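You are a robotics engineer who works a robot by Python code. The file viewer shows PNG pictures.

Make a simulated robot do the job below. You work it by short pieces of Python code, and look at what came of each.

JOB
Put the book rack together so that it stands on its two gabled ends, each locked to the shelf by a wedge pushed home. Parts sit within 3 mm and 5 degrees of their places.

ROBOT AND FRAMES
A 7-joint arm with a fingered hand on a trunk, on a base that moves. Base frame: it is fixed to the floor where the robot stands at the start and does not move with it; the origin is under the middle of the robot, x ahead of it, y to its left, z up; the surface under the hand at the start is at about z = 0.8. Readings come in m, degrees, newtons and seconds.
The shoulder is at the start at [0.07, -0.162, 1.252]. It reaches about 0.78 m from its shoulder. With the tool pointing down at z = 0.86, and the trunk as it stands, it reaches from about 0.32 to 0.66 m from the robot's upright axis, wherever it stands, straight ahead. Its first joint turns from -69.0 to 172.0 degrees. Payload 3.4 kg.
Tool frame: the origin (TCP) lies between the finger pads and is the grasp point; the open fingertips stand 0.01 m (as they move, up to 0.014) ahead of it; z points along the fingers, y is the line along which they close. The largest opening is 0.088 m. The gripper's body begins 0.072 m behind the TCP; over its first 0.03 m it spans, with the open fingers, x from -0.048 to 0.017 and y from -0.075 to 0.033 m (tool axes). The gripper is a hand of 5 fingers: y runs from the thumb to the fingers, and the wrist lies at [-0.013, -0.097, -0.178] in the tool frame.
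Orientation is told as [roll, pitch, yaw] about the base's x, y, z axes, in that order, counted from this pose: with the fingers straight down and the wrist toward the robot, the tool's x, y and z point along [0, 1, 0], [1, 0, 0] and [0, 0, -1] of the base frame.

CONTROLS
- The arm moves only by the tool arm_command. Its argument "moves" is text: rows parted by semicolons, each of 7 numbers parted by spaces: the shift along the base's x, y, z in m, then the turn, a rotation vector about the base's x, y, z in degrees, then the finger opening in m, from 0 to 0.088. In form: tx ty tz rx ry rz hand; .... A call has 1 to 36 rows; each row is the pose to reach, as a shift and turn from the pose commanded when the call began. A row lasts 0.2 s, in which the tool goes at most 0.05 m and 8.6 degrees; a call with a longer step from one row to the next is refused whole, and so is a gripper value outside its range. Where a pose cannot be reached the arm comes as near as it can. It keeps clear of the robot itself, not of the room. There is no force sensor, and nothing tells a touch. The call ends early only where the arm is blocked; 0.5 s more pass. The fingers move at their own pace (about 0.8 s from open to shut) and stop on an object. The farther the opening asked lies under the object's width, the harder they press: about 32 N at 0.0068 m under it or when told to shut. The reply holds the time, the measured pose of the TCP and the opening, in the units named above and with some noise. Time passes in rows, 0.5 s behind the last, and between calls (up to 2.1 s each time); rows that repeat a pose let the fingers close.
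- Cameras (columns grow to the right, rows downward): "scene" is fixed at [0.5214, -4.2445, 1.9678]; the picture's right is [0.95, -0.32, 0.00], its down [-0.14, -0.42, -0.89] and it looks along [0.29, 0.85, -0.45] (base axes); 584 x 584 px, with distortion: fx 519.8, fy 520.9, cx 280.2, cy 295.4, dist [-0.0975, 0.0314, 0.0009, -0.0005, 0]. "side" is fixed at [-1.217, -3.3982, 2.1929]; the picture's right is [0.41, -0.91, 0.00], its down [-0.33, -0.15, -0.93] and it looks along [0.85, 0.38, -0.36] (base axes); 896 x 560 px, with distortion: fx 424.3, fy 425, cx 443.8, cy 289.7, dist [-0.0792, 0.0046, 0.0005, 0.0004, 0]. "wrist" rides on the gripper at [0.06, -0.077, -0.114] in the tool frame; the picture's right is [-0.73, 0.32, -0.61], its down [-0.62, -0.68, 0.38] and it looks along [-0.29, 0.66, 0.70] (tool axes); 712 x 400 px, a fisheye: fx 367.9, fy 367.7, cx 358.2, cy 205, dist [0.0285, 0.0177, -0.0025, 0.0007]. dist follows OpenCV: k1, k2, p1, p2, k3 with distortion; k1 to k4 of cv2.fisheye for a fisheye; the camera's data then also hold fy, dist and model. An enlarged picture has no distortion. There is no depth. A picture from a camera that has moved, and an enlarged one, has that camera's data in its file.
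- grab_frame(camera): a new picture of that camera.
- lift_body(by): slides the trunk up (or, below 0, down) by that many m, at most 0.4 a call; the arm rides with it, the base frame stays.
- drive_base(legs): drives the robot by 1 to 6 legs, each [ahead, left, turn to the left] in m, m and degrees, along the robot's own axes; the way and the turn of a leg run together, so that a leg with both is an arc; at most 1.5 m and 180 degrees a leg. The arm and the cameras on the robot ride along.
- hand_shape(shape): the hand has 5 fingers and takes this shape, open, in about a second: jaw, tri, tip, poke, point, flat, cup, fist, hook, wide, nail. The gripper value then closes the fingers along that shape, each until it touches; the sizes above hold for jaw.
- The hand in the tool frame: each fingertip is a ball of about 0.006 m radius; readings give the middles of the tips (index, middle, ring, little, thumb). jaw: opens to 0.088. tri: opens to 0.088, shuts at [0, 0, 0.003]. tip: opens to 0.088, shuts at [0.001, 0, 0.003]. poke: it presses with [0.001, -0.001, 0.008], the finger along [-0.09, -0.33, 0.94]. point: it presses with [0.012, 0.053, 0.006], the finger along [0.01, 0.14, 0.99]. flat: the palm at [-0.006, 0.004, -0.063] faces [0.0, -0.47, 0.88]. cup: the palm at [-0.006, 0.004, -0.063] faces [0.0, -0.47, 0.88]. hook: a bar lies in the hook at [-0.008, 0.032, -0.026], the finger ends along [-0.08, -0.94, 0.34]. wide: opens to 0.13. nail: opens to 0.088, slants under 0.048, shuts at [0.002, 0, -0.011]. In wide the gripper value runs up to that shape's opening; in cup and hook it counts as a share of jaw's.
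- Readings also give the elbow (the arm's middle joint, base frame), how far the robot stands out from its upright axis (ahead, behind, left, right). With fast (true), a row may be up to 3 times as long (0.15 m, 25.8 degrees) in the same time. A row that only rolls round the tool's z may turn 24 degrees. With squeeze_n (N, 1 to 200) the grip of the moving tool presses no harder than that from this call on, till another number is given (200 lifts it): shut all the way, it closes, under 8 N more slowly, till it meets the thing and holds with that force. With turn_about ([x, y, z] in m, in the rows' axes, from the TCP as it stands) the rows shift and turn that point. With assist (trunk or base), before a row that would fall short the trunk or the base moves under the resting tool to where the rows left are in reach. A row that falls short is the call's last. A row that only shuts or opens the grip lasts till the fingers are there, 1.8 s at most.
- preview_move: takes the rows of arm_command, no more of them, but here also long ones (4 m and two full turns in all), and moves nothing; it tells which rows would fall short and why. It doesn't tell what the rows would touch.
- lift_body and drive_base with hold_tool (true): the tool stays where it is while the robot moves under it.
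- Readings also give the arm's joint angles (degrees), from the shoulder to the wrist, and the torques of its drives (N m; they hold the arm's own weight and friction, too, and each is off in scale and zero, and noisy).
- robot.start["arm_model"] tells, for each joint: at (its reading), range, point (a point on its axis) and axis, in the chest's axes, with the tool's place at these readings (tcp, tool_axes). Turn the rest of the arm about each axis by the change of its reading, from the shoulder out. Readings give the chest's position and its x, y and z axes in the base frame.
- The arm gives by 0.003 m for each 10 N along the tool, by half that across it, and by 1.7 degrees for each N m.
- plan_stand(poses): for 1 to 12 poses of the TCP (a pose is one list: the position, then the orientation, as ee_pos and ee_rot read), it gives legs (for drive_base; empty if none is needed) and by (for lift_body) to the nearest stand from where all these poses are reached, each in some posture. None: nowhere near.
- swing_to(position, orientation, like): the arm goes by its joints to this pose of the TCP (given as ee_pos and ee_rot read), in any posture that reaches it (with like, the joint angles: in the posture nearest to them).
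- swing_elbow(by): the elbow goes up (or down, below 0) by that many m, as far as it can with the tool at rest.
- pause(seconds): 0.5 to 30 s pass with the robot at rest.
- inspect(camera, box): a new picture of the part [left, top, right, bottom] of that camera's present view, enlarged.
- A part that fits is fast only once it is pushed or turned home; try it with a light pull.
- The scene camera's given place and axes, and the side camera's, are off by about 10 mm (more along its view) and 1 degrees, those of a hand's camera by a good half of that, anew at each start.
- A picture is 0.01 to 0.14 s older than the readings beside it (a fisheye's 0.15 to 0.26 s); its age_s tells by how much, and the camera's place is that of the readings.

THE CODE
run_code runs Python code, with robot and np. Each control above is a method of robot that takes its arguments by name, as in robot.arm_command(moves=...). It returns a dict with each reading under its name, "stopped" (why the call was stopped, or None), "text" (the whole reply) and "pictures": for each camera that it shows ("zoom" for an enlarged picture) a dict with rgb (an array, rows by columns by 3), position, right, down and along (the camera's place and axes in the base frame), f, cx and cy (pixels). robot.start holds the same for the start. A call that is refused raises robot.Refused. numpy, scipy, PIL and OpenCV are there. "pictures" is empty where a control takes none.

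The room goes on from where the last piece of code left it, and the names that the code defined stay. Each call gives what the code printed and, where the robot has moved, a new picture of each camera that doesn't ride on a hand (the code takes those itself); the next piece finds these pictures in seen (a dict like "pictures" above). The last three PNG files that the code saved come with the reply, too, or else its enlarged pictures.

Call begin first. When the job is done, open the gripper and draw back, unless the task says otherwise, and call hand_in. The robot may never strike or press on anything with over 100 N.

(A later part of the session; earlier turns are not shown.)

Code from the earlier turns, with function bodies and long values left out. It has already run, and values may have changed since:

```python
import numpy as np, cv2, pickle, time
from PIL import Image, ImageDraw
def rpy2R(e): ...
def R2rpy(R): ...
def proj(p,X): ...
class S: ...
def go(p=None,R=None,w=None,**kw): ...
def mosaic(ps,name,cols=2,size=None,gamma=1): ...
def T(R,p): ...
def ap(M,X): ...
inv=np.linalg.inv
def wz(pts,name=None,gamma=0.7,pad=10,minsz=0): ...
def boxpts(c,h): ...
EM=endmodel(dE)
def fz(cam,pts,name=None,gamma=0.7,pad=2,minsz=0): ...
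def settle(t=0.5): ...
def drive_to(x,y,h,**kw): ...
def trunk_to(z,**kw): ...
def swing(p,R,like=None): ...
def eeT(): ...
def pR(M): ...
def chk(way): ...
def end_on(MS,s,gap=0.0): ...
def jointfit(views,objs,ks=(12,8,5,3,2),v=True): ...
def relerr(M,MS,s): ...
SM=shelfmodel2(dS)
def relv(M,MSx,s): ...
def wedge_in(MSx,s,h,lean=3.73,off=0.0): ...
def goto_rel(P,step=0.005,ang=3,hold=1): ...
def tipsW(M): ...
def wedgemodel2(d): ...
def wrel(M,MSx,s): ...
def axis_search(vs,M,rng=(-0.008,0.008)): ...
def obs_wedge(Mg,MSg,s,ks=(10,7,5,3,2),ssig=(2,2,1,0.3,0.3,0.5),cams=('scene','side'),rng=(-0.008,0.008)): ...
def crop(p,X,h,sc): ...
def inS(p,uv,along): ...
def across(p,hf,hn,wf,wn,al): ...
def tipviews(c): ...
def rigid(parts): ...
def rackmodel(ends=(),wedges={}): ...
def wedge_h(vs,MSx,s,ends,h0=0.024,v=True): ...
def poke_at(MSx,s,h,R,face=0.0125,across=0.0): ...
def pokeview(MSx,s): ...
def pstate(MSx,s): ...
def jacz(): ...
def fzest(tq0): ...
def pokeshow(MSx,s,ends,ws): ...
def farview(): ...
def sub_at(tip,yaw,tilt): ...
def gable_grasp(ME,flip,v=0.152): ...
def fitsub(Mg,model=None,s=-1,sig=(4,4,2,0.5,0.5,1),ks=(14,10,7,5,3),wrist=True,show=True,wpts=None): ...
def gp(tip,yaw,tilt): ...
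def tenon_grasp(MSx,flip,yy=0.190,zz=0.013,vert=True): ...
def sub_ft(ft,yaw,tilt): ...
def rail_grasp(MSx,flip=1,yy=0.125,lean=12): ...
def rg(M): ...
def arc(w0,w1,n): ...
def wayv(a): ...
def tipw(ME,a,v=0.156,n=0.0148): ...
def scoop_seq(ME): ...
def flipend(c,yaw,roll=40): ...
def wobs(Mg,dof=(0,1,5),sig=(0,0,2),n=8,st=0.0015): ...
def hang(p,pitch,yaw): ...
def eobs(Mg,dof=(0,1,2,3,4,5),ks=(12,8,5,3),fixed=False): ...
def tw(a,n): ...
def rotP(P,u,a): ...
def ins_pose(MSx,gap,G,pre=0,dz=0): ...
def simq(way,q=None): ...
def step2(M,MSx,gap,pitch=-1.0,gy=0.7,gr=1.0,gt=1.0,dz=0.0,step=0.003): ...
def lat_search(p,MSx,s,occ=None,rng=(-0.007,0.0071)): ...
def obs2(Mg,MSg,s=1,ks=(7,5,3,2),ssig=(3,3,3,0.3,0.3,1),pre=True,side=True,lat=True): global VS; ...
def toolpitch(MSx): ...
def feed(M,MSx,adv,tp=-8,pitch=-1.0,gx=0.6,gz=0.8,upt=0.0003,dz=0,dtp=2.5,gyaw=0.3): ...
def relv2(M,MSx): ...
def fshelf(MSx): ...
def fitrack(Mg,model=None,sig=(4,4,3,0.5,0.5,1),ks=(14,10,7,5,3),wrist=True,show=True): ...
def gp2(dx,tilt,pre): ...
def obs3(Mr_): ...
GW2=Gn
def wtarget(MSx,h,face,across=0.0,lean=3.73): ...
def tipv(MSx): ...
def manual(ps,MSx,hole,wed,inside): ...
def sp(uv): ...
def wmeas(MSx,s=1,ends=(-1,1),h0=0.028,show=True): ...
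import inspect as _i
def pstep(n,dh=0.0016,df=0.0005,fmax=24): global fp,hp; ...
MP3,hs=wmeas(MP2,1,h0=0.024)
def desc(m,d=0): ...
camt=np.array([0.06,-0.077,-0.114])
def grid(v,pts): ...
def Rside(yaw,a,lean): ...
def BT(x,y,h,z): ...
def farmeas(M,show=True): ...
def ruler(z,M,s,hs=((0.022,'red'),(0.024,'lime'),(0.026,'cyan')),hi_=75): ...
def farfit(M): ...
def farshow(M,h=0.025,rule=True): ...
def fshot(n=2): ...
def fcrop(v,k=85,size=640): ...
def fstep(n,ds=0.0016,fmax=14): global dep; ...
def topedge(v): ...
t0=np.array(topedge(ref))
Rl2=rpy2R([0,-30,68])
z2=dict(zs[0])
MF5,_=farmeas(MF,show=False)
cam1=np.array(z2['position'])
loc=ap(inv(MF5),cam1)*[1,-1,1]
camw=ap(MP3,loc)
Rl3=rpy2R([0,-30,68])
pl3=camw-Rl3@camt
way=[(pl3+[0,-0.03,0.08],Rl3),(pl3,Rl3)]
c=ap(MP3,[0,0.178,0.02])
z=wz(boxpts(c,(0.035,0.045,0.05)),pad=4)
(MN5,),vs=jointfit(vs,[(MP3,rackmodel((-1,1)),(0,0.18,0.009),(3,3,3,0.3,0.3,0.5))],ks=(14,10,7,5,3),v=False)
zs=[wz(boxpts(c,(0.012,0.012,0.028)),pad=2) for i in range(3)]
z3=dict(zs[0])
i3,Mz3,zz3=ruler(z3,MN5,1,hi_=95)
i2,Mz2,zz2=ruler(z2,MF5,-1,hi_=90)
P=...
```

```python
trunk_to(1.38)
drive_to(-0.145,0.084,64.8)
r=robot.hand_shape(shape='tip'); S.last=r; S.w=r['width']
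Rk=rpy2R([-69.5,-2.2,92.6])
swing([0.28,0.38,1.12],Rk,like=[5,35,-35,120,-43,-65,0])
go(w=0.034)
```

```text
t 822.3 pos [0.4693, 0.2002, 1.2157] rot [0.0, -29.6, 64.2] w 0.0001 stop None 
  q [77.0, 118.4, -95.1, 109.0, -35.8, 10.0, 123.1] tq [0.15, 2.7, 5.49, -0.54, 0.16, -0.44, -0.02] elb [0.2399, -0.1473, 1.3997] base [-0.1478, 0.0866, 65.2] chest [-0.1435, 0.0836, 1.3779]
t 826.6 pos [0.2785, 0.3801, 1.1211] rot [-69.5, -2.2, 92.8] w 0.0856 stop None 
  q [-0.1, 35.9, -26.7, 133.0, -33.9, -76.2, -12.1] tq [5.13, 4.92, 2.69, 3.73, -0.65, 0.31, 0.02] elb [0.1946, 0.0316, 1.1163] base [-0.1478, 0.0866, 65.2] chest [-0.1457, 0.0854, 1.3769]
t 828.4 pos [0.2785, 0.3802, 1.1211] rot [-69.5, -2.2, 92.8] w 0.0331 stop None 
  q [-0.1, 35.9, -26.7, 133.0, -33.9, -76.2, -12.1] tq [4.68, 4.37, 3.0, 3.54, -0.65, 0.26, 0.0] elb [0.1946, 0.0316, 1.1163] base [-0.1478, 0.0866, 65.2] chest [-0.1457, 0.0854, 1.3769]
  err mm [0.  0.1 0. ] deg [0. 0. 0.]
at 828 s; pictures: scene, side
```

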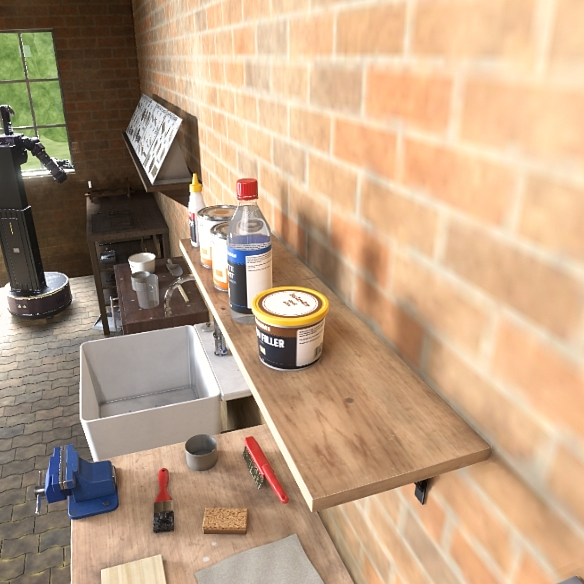

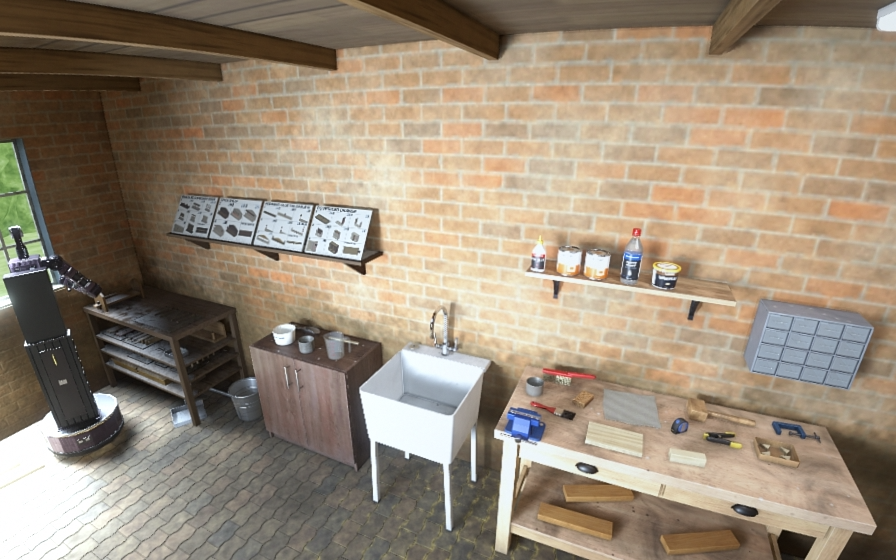

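```python
trunk_to(1.34)
def pinch_at(M,face,h): return T(Rk,ap(M,[0,0.168+face,0.0175+h]))
way=[([0.27,0.44,1.0],Rk),([0.29,0.453,0.92],Rk),pR(pinch_at(MN5,0.045,0.028)),pR(pinch_at(MN5,0.014,0.015))]
if chk(way):
    go(*way[0],q=True); go(*way[1],q=True); go(*way[2],step=0.015)
    settle(0.5)
    MK,hs=wmeas(MN5,1,h0=0.024); print(ap(inv(MK),eeT()[:3,3])-[0,0.168,0.0175],S.last['fingertips'])
```

```text
every row is in reach
t 834.3 pos [0.3403, 0.4541, 0.8904] rot [-69.4, -2.3, 92.5] w 0.0335 stop None 
  q [7.9, 19.0, -23.7, 75.4, -62.3, -39.0, 18.4] tq [6.44, 3.57, 1.85, 4.37, -0.33, -0.16, -0.01] elb [0.1406, 0.1036, 1.0508] base [-0.1478, 0.0866, 65.2] chest [-0.1443, 0.0858, 1.3392]
  err mm [-1.7058  0.3007 -0.5675] deg [ 0.0955  0.1043 -0.0961]
wedge head above tenon 23.3 mm (score 41)
wedge head above tenon 23.9 mm (score 56)
wedge head above tenon 24.0 mm (score 84)
[0.0002 0.0457 0.028 ] [[-0.0006, 0.0232, 0.0036], [-0.0076, -0.0027, -0.0389], [-0.0206, -0.006, -0.0465], [-0.0308, -0.0056, -0.0522], [0.0008, -0.0243, 0.0031]]
at 835 s; pictures: scene, side, m.png
```

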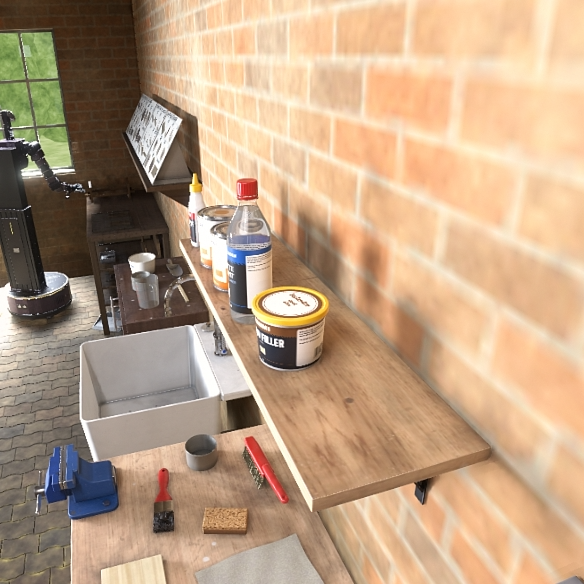

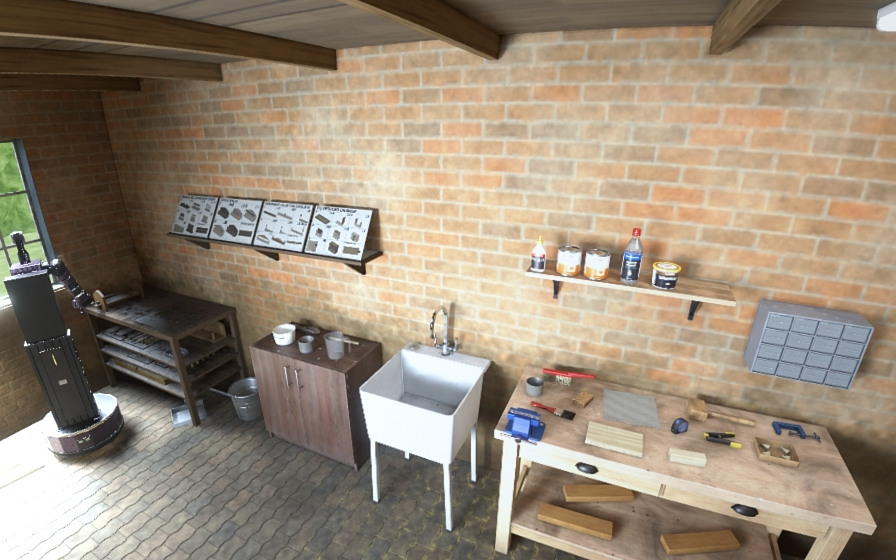

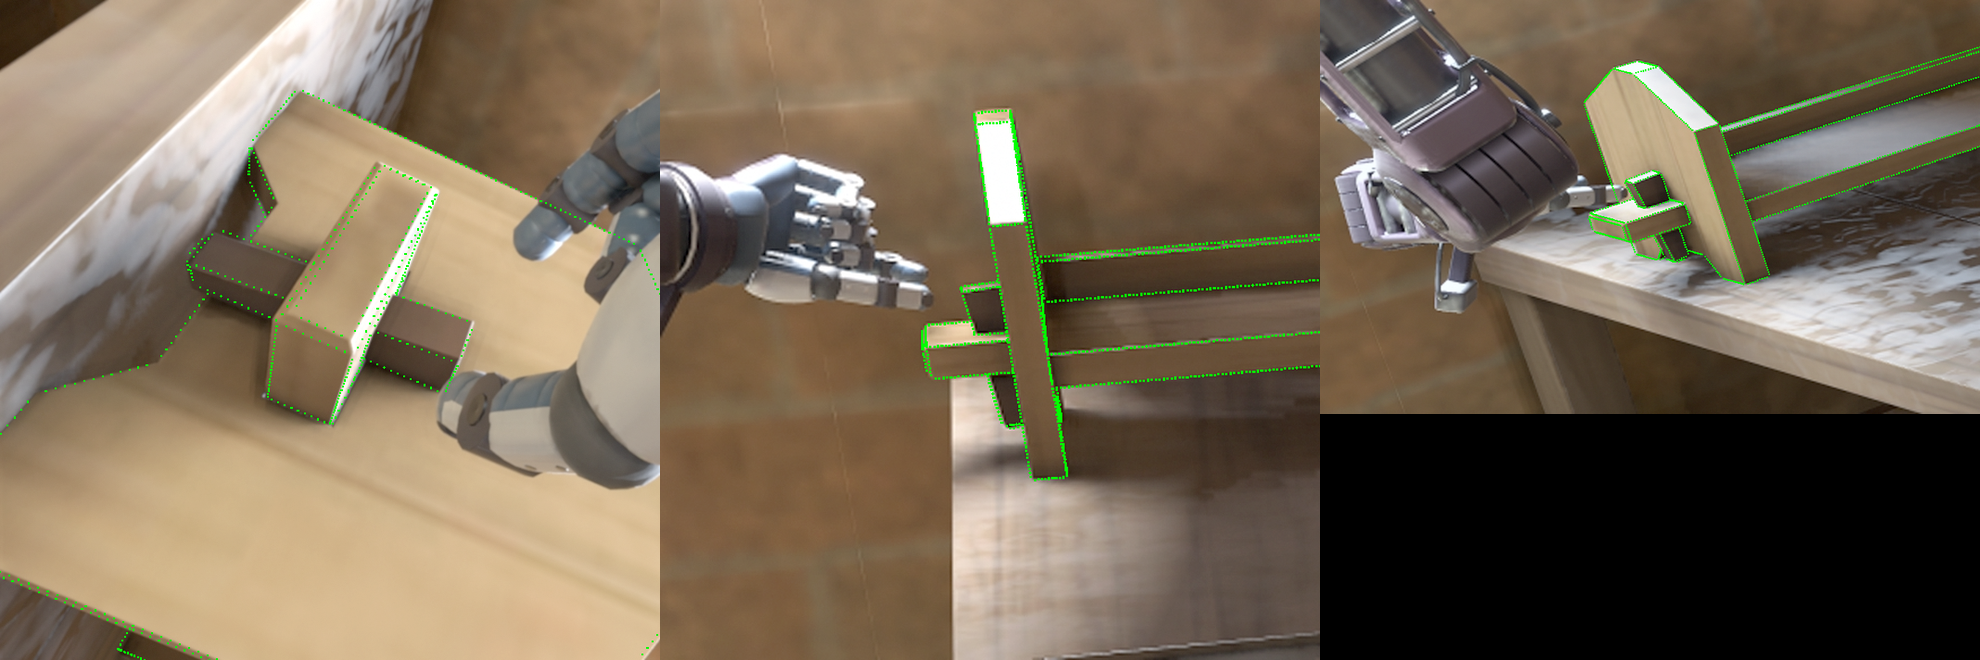

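```python
goto_rel(pinch_at(MK,0.025,0.018),step=0.008)
goto_rel(pinch_at(MK,0.015,0.0155),step=0.004)
print(ap(inv(MK),eeT()[:3,3])-[0,0.168,0.0175])
BOXN=boxpts(ap(MK,[0,0.18,0.0]),(0.04,0.03,0.05))
def nshot(n=2):
    vs=[fz('scene',BOXN) for i in range(n)]; v=dict(vs[0]); v['rgb']=np.mean([q['rgb'] for q in vs],axis=0); return v
refn=nshot(); uvn=proj(refn,ap(MK,[0,0.178,-0.005]))[0].astype(int)
def ncrop(v,k=100,size=640):
    cr=np.array(Image.fromarray(v['rgb'].astype(np.uint8)).crop((uvn[0]-k,uvn[1]-k,uvn[0]+k,uvn[1]+k)).resize((size,size),Image.BICUBIC))
    return (255*np.clip(cr/230.,0,1)**0.7).astype(np.uint8)
go(w=0.0,hold=4,squeeze_n=7,q=True); print(S.last['width'],S.last['fingertips'][0],S.last['fingertips'][4])
tqs=[]
for i in range(2):
    settle(0.5); tqs.append(S.last['joint torques'])
tq0=np.mean(tqs,axis=0); v0=nshot(); pk=S.p.copy(); PL=[]
for dz in (0.0015,0.003,0.0045):
    go(pk+[0,0,dz],q=True); PL.append(nshot()); print(dz,fzest(tq0).round(1),S.last['ee_pos'],S.last['width'])
mosaic([ncrop(refn),ncrop(v0),ncrop(PL[-1])],'m',cols=3,size=640)
```

```text
[-0.0001  0.0154  0.0173]
0.0081 [0.0014, 0.0103, 0.0033] [-0.0003, -0.0106, 0.0025]
0.0015 [ 0.4 -0.3  1.7] [0.3706, 0.4538, 0.8795] 0.0081
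0.003 [0.8 1.  6. ] [0.3716, 0.4545, 0.8814] 0.008
0.0045 [1.  0.3 6.1] [0.3705, 0.4549, 0.8834] 0.008
at 842 s; pictures: scene, side, m.png
```

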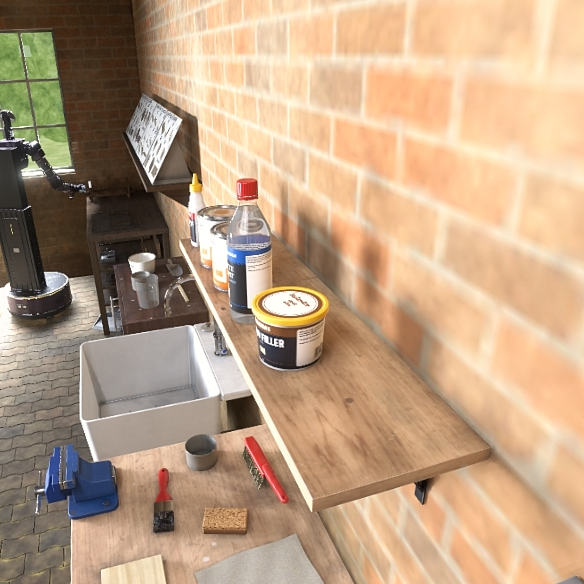

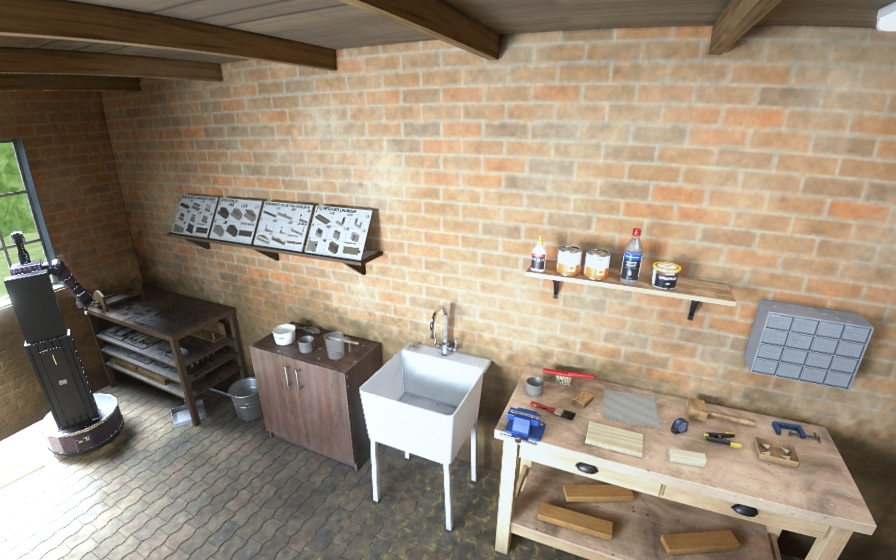

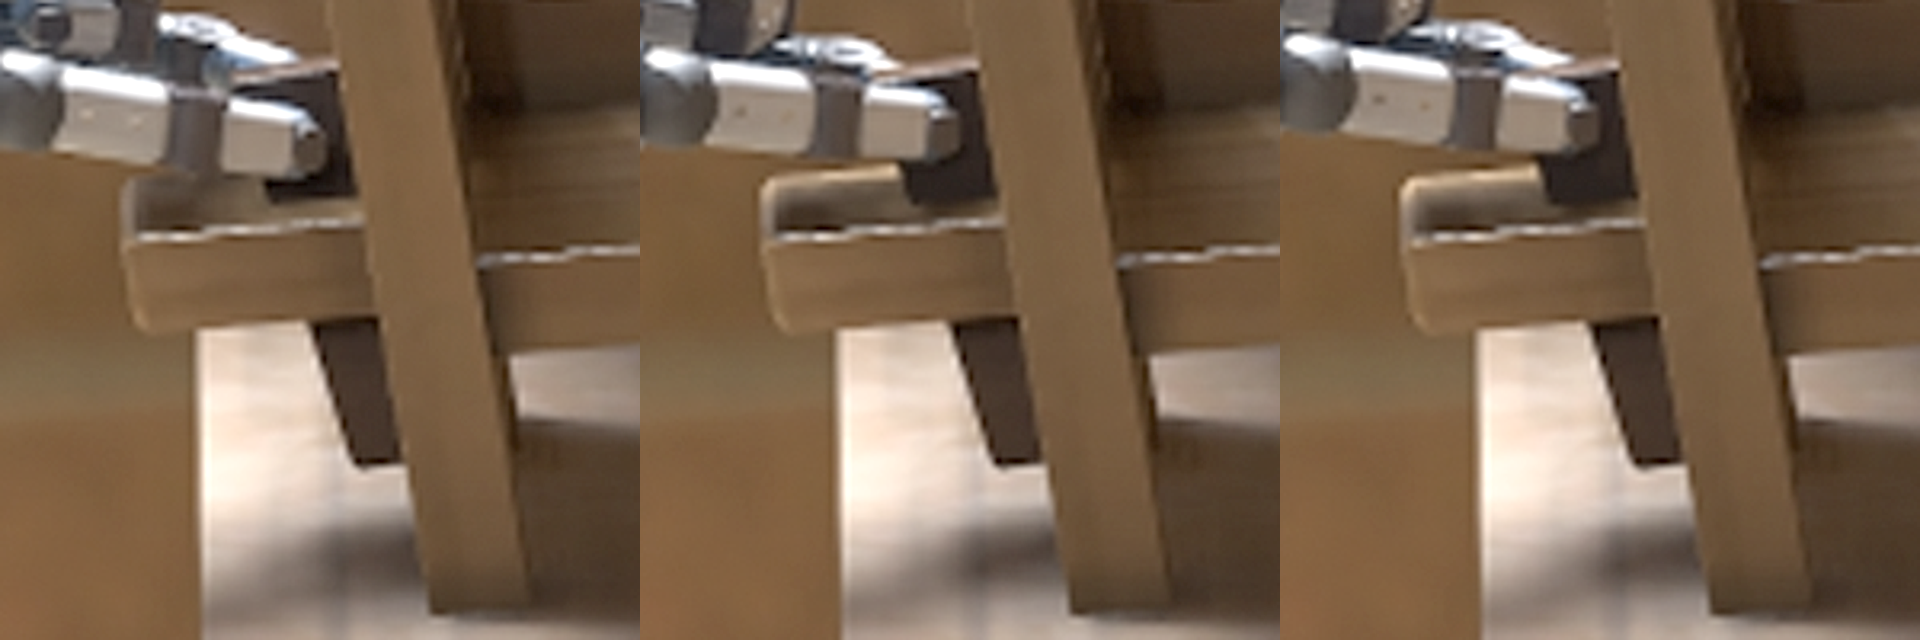

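```python
go(pk+[0,0,0.0005],q=True)
go(w=0.036,hold=3,q=True); print(S.last['width'])
go(S.p+[-0.03,0,0.012],step=0.008,q=True)
settle(0.5)
MK2,hs=wmeas(MK,1,h0=0.024)
v=fshot(3); print('far wedge down / tenon',(np.array(topedge(v))-t0).round(2))
```

```text
0.0367
wedge head above tenon 23.5 mm (score 47)
wedge head above tenon 24.0 mm (score 54)
wedge head above tenon 24.2 mm (score 83)
far wedge down / tenon [1.55 0.06]
at 846 s; pictures: scene, side, m.png
```

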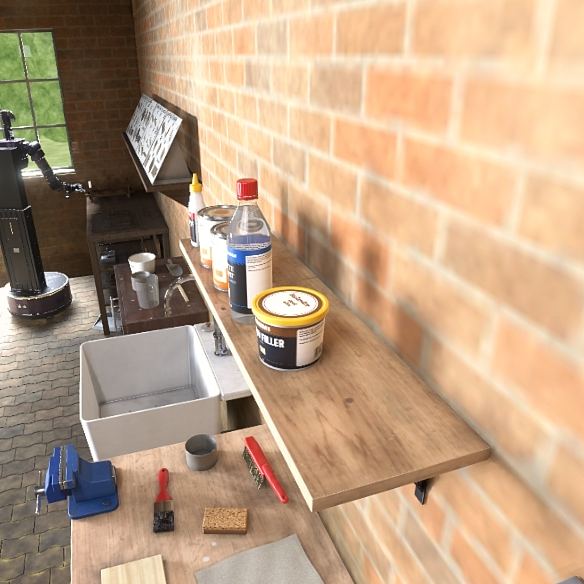

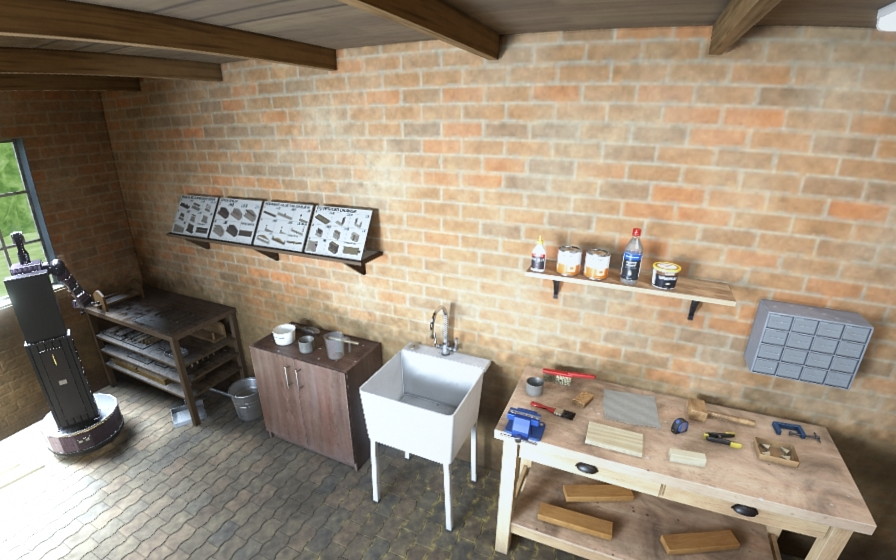

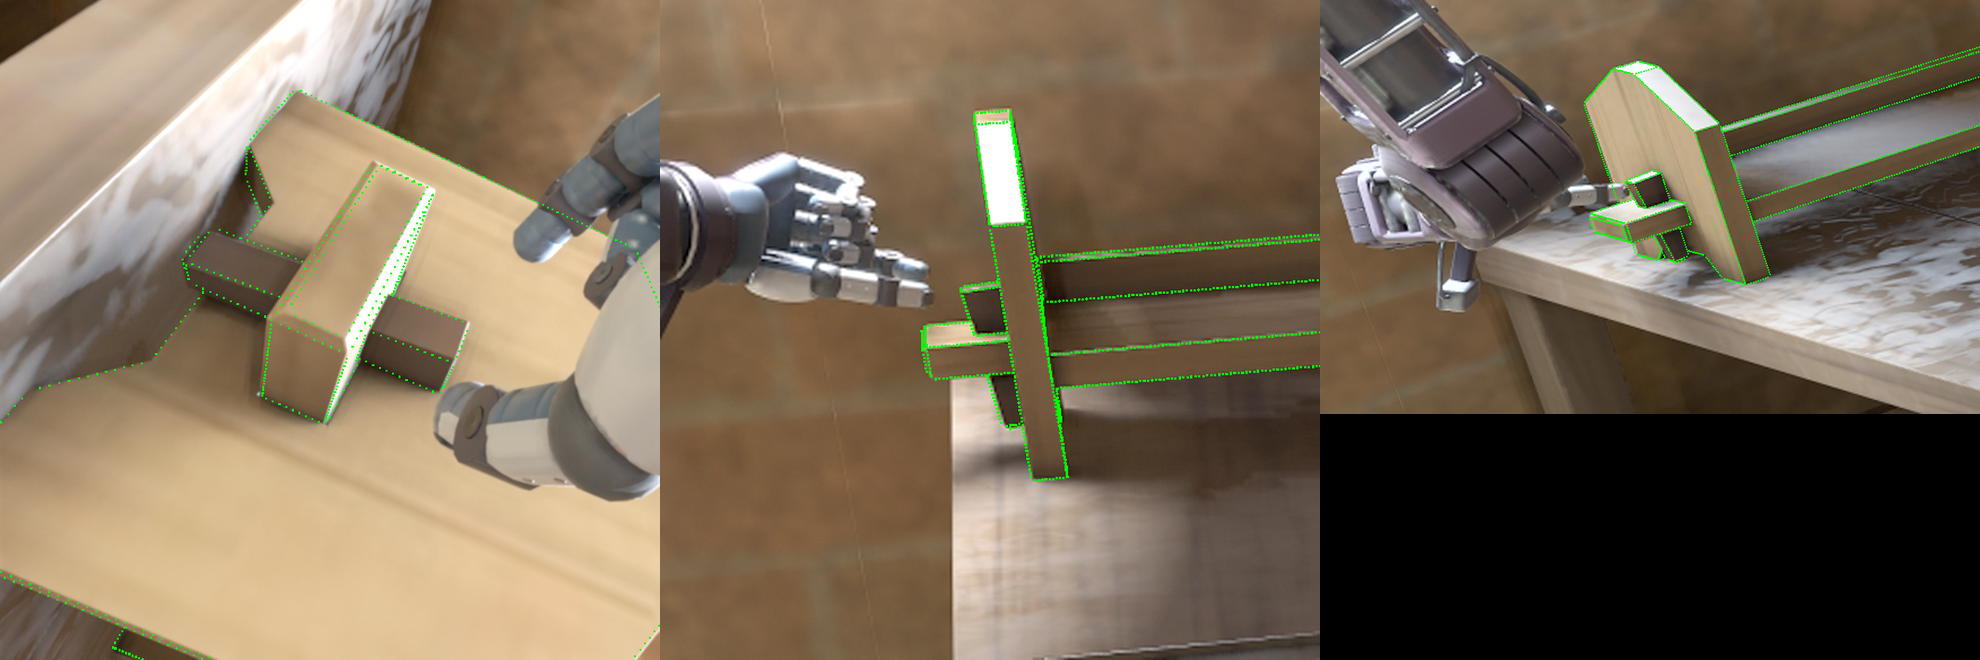

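```python
go([0.29,0.45,0.92],step=0.02,q=True)
go([0.25,0.40,1.04],q=True)
go(w=0.088,hold=4,squeeze_n=200,q=True)
def tipedge(v):
    g=v['rgb'].astype(float).sum(2); x0=int(uvn[0]-100+378/640*200); y0=int(uvn[1]-100+465/640*200)
    pr=g[y0-6:y0+7,x0-2:x0+3].mean(1); lo=pr[:2].mean(); hi=pr[-2:].mean(); a=np.clip((hi-pr)/(hi-lo),0,1).sum()
    x1=int(uvn[0]-100+250/640*200); y1=int(uvn[1]-100+325/640*200)
    pr=g[y1-6:y1+7,x1-8:x1+8].mean(1); lo=pr[:2].mean(); hi=pr[-2:].mean(); b=np.clip((hi-pr)/(hi-lo),0,1).sum()
    return np.array([a,b])/1.5
settle(3)
print('near wedge tip / tenon shift since before the pull (mm)',(tipedge(nshot(3))-tipedge(refn)).round(2))
pts=ap(MK2,boxpts((0,0,0.04),(0.075,0.22,0.09))); vs=[fz('scene',pts),fz('side',pts),wz(ap(MK2,boxpts((0,0.12,0.04),(0.075,0.08,0.08))),pad=4)]
(Ms_,Ma_,Mb_),vs=jointfit(vs,[(MK2,SM,(0,0,0.009),(4,4,4,1,1,1)),(end_on(MK2,1),EM,(0,0.054,0),(4,4,4,2,2,2)),(end_on(MK2,-1),EM,(0,0.054,0),(4,4,4,2,2,2))],ks=(10,7,5,3),v=False)
relerr(Ma_,Ms_,1); relerr(Mb_,Ms_,-1)
for M in (Ma_,Mb_): print('feet',ap(M,[[-0.075,0,0],[0.075,0,0]]).round(4).tolist())
out=[(255*np.clip(v['rgb']/230.,0,1)**0.7).astype(np.uint8) for v in vs]
mosaic(out,'m',cols=3,size=660); print(S.last['ee_pos'],S.last['width'])
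```

```text
near wedge tip / tenon shift since before the pull (mm) [0.07 0.23]
gap 0.6  across 0.2  up 0.9 mm | rot (pitch,roll,yaw) [-0.04 -0.22 -0.09]
gap 0.6  across 0.2  up 0.5 mm | rot (pitch,roll,yaw) [ 0.11 -0.07 -0.21]
feet [[0.3944, 0.5285, 0.8009], [0.3949, 0.3785, 0.8004]]
feet [[0.7138, 0.3799, 0.8004], [0.7136, 0.5299, 0.8005]]
[0.2468, 0.4001, 1.0379] 0.0879
at 853 s; pictures: scene, side, m.png
```

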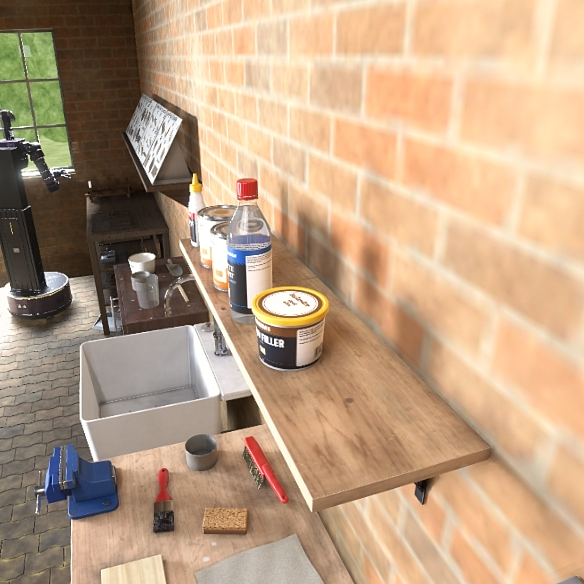

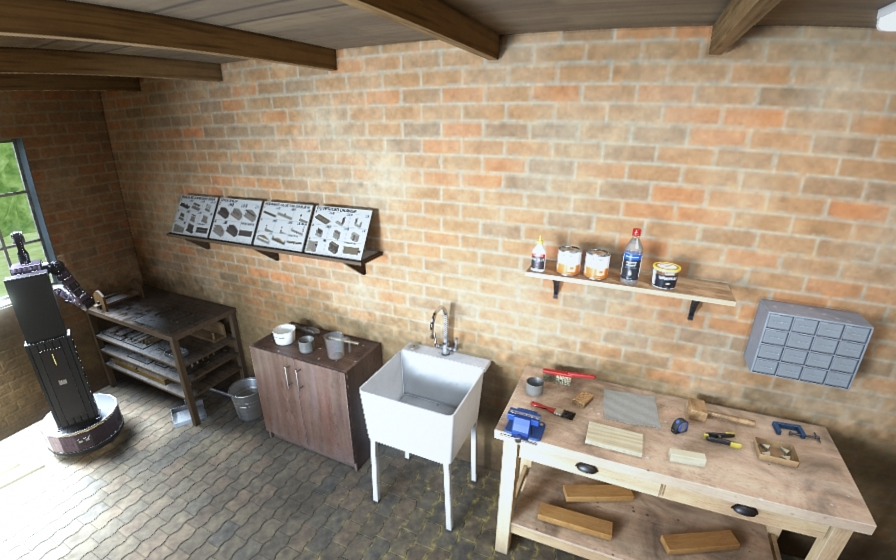

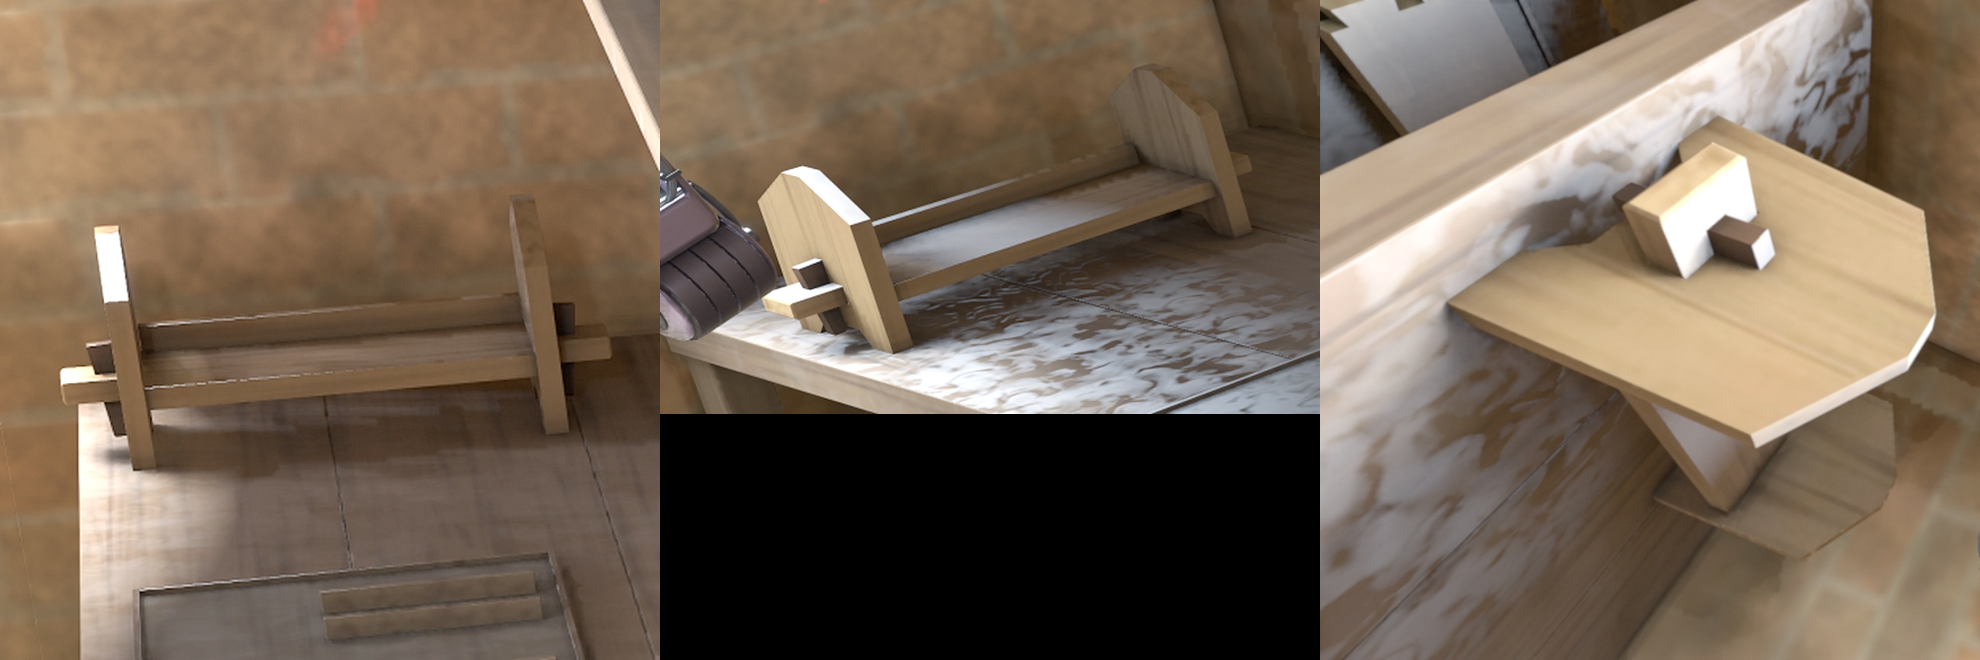

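Request:
hand_in()

```text
Handed in.
```

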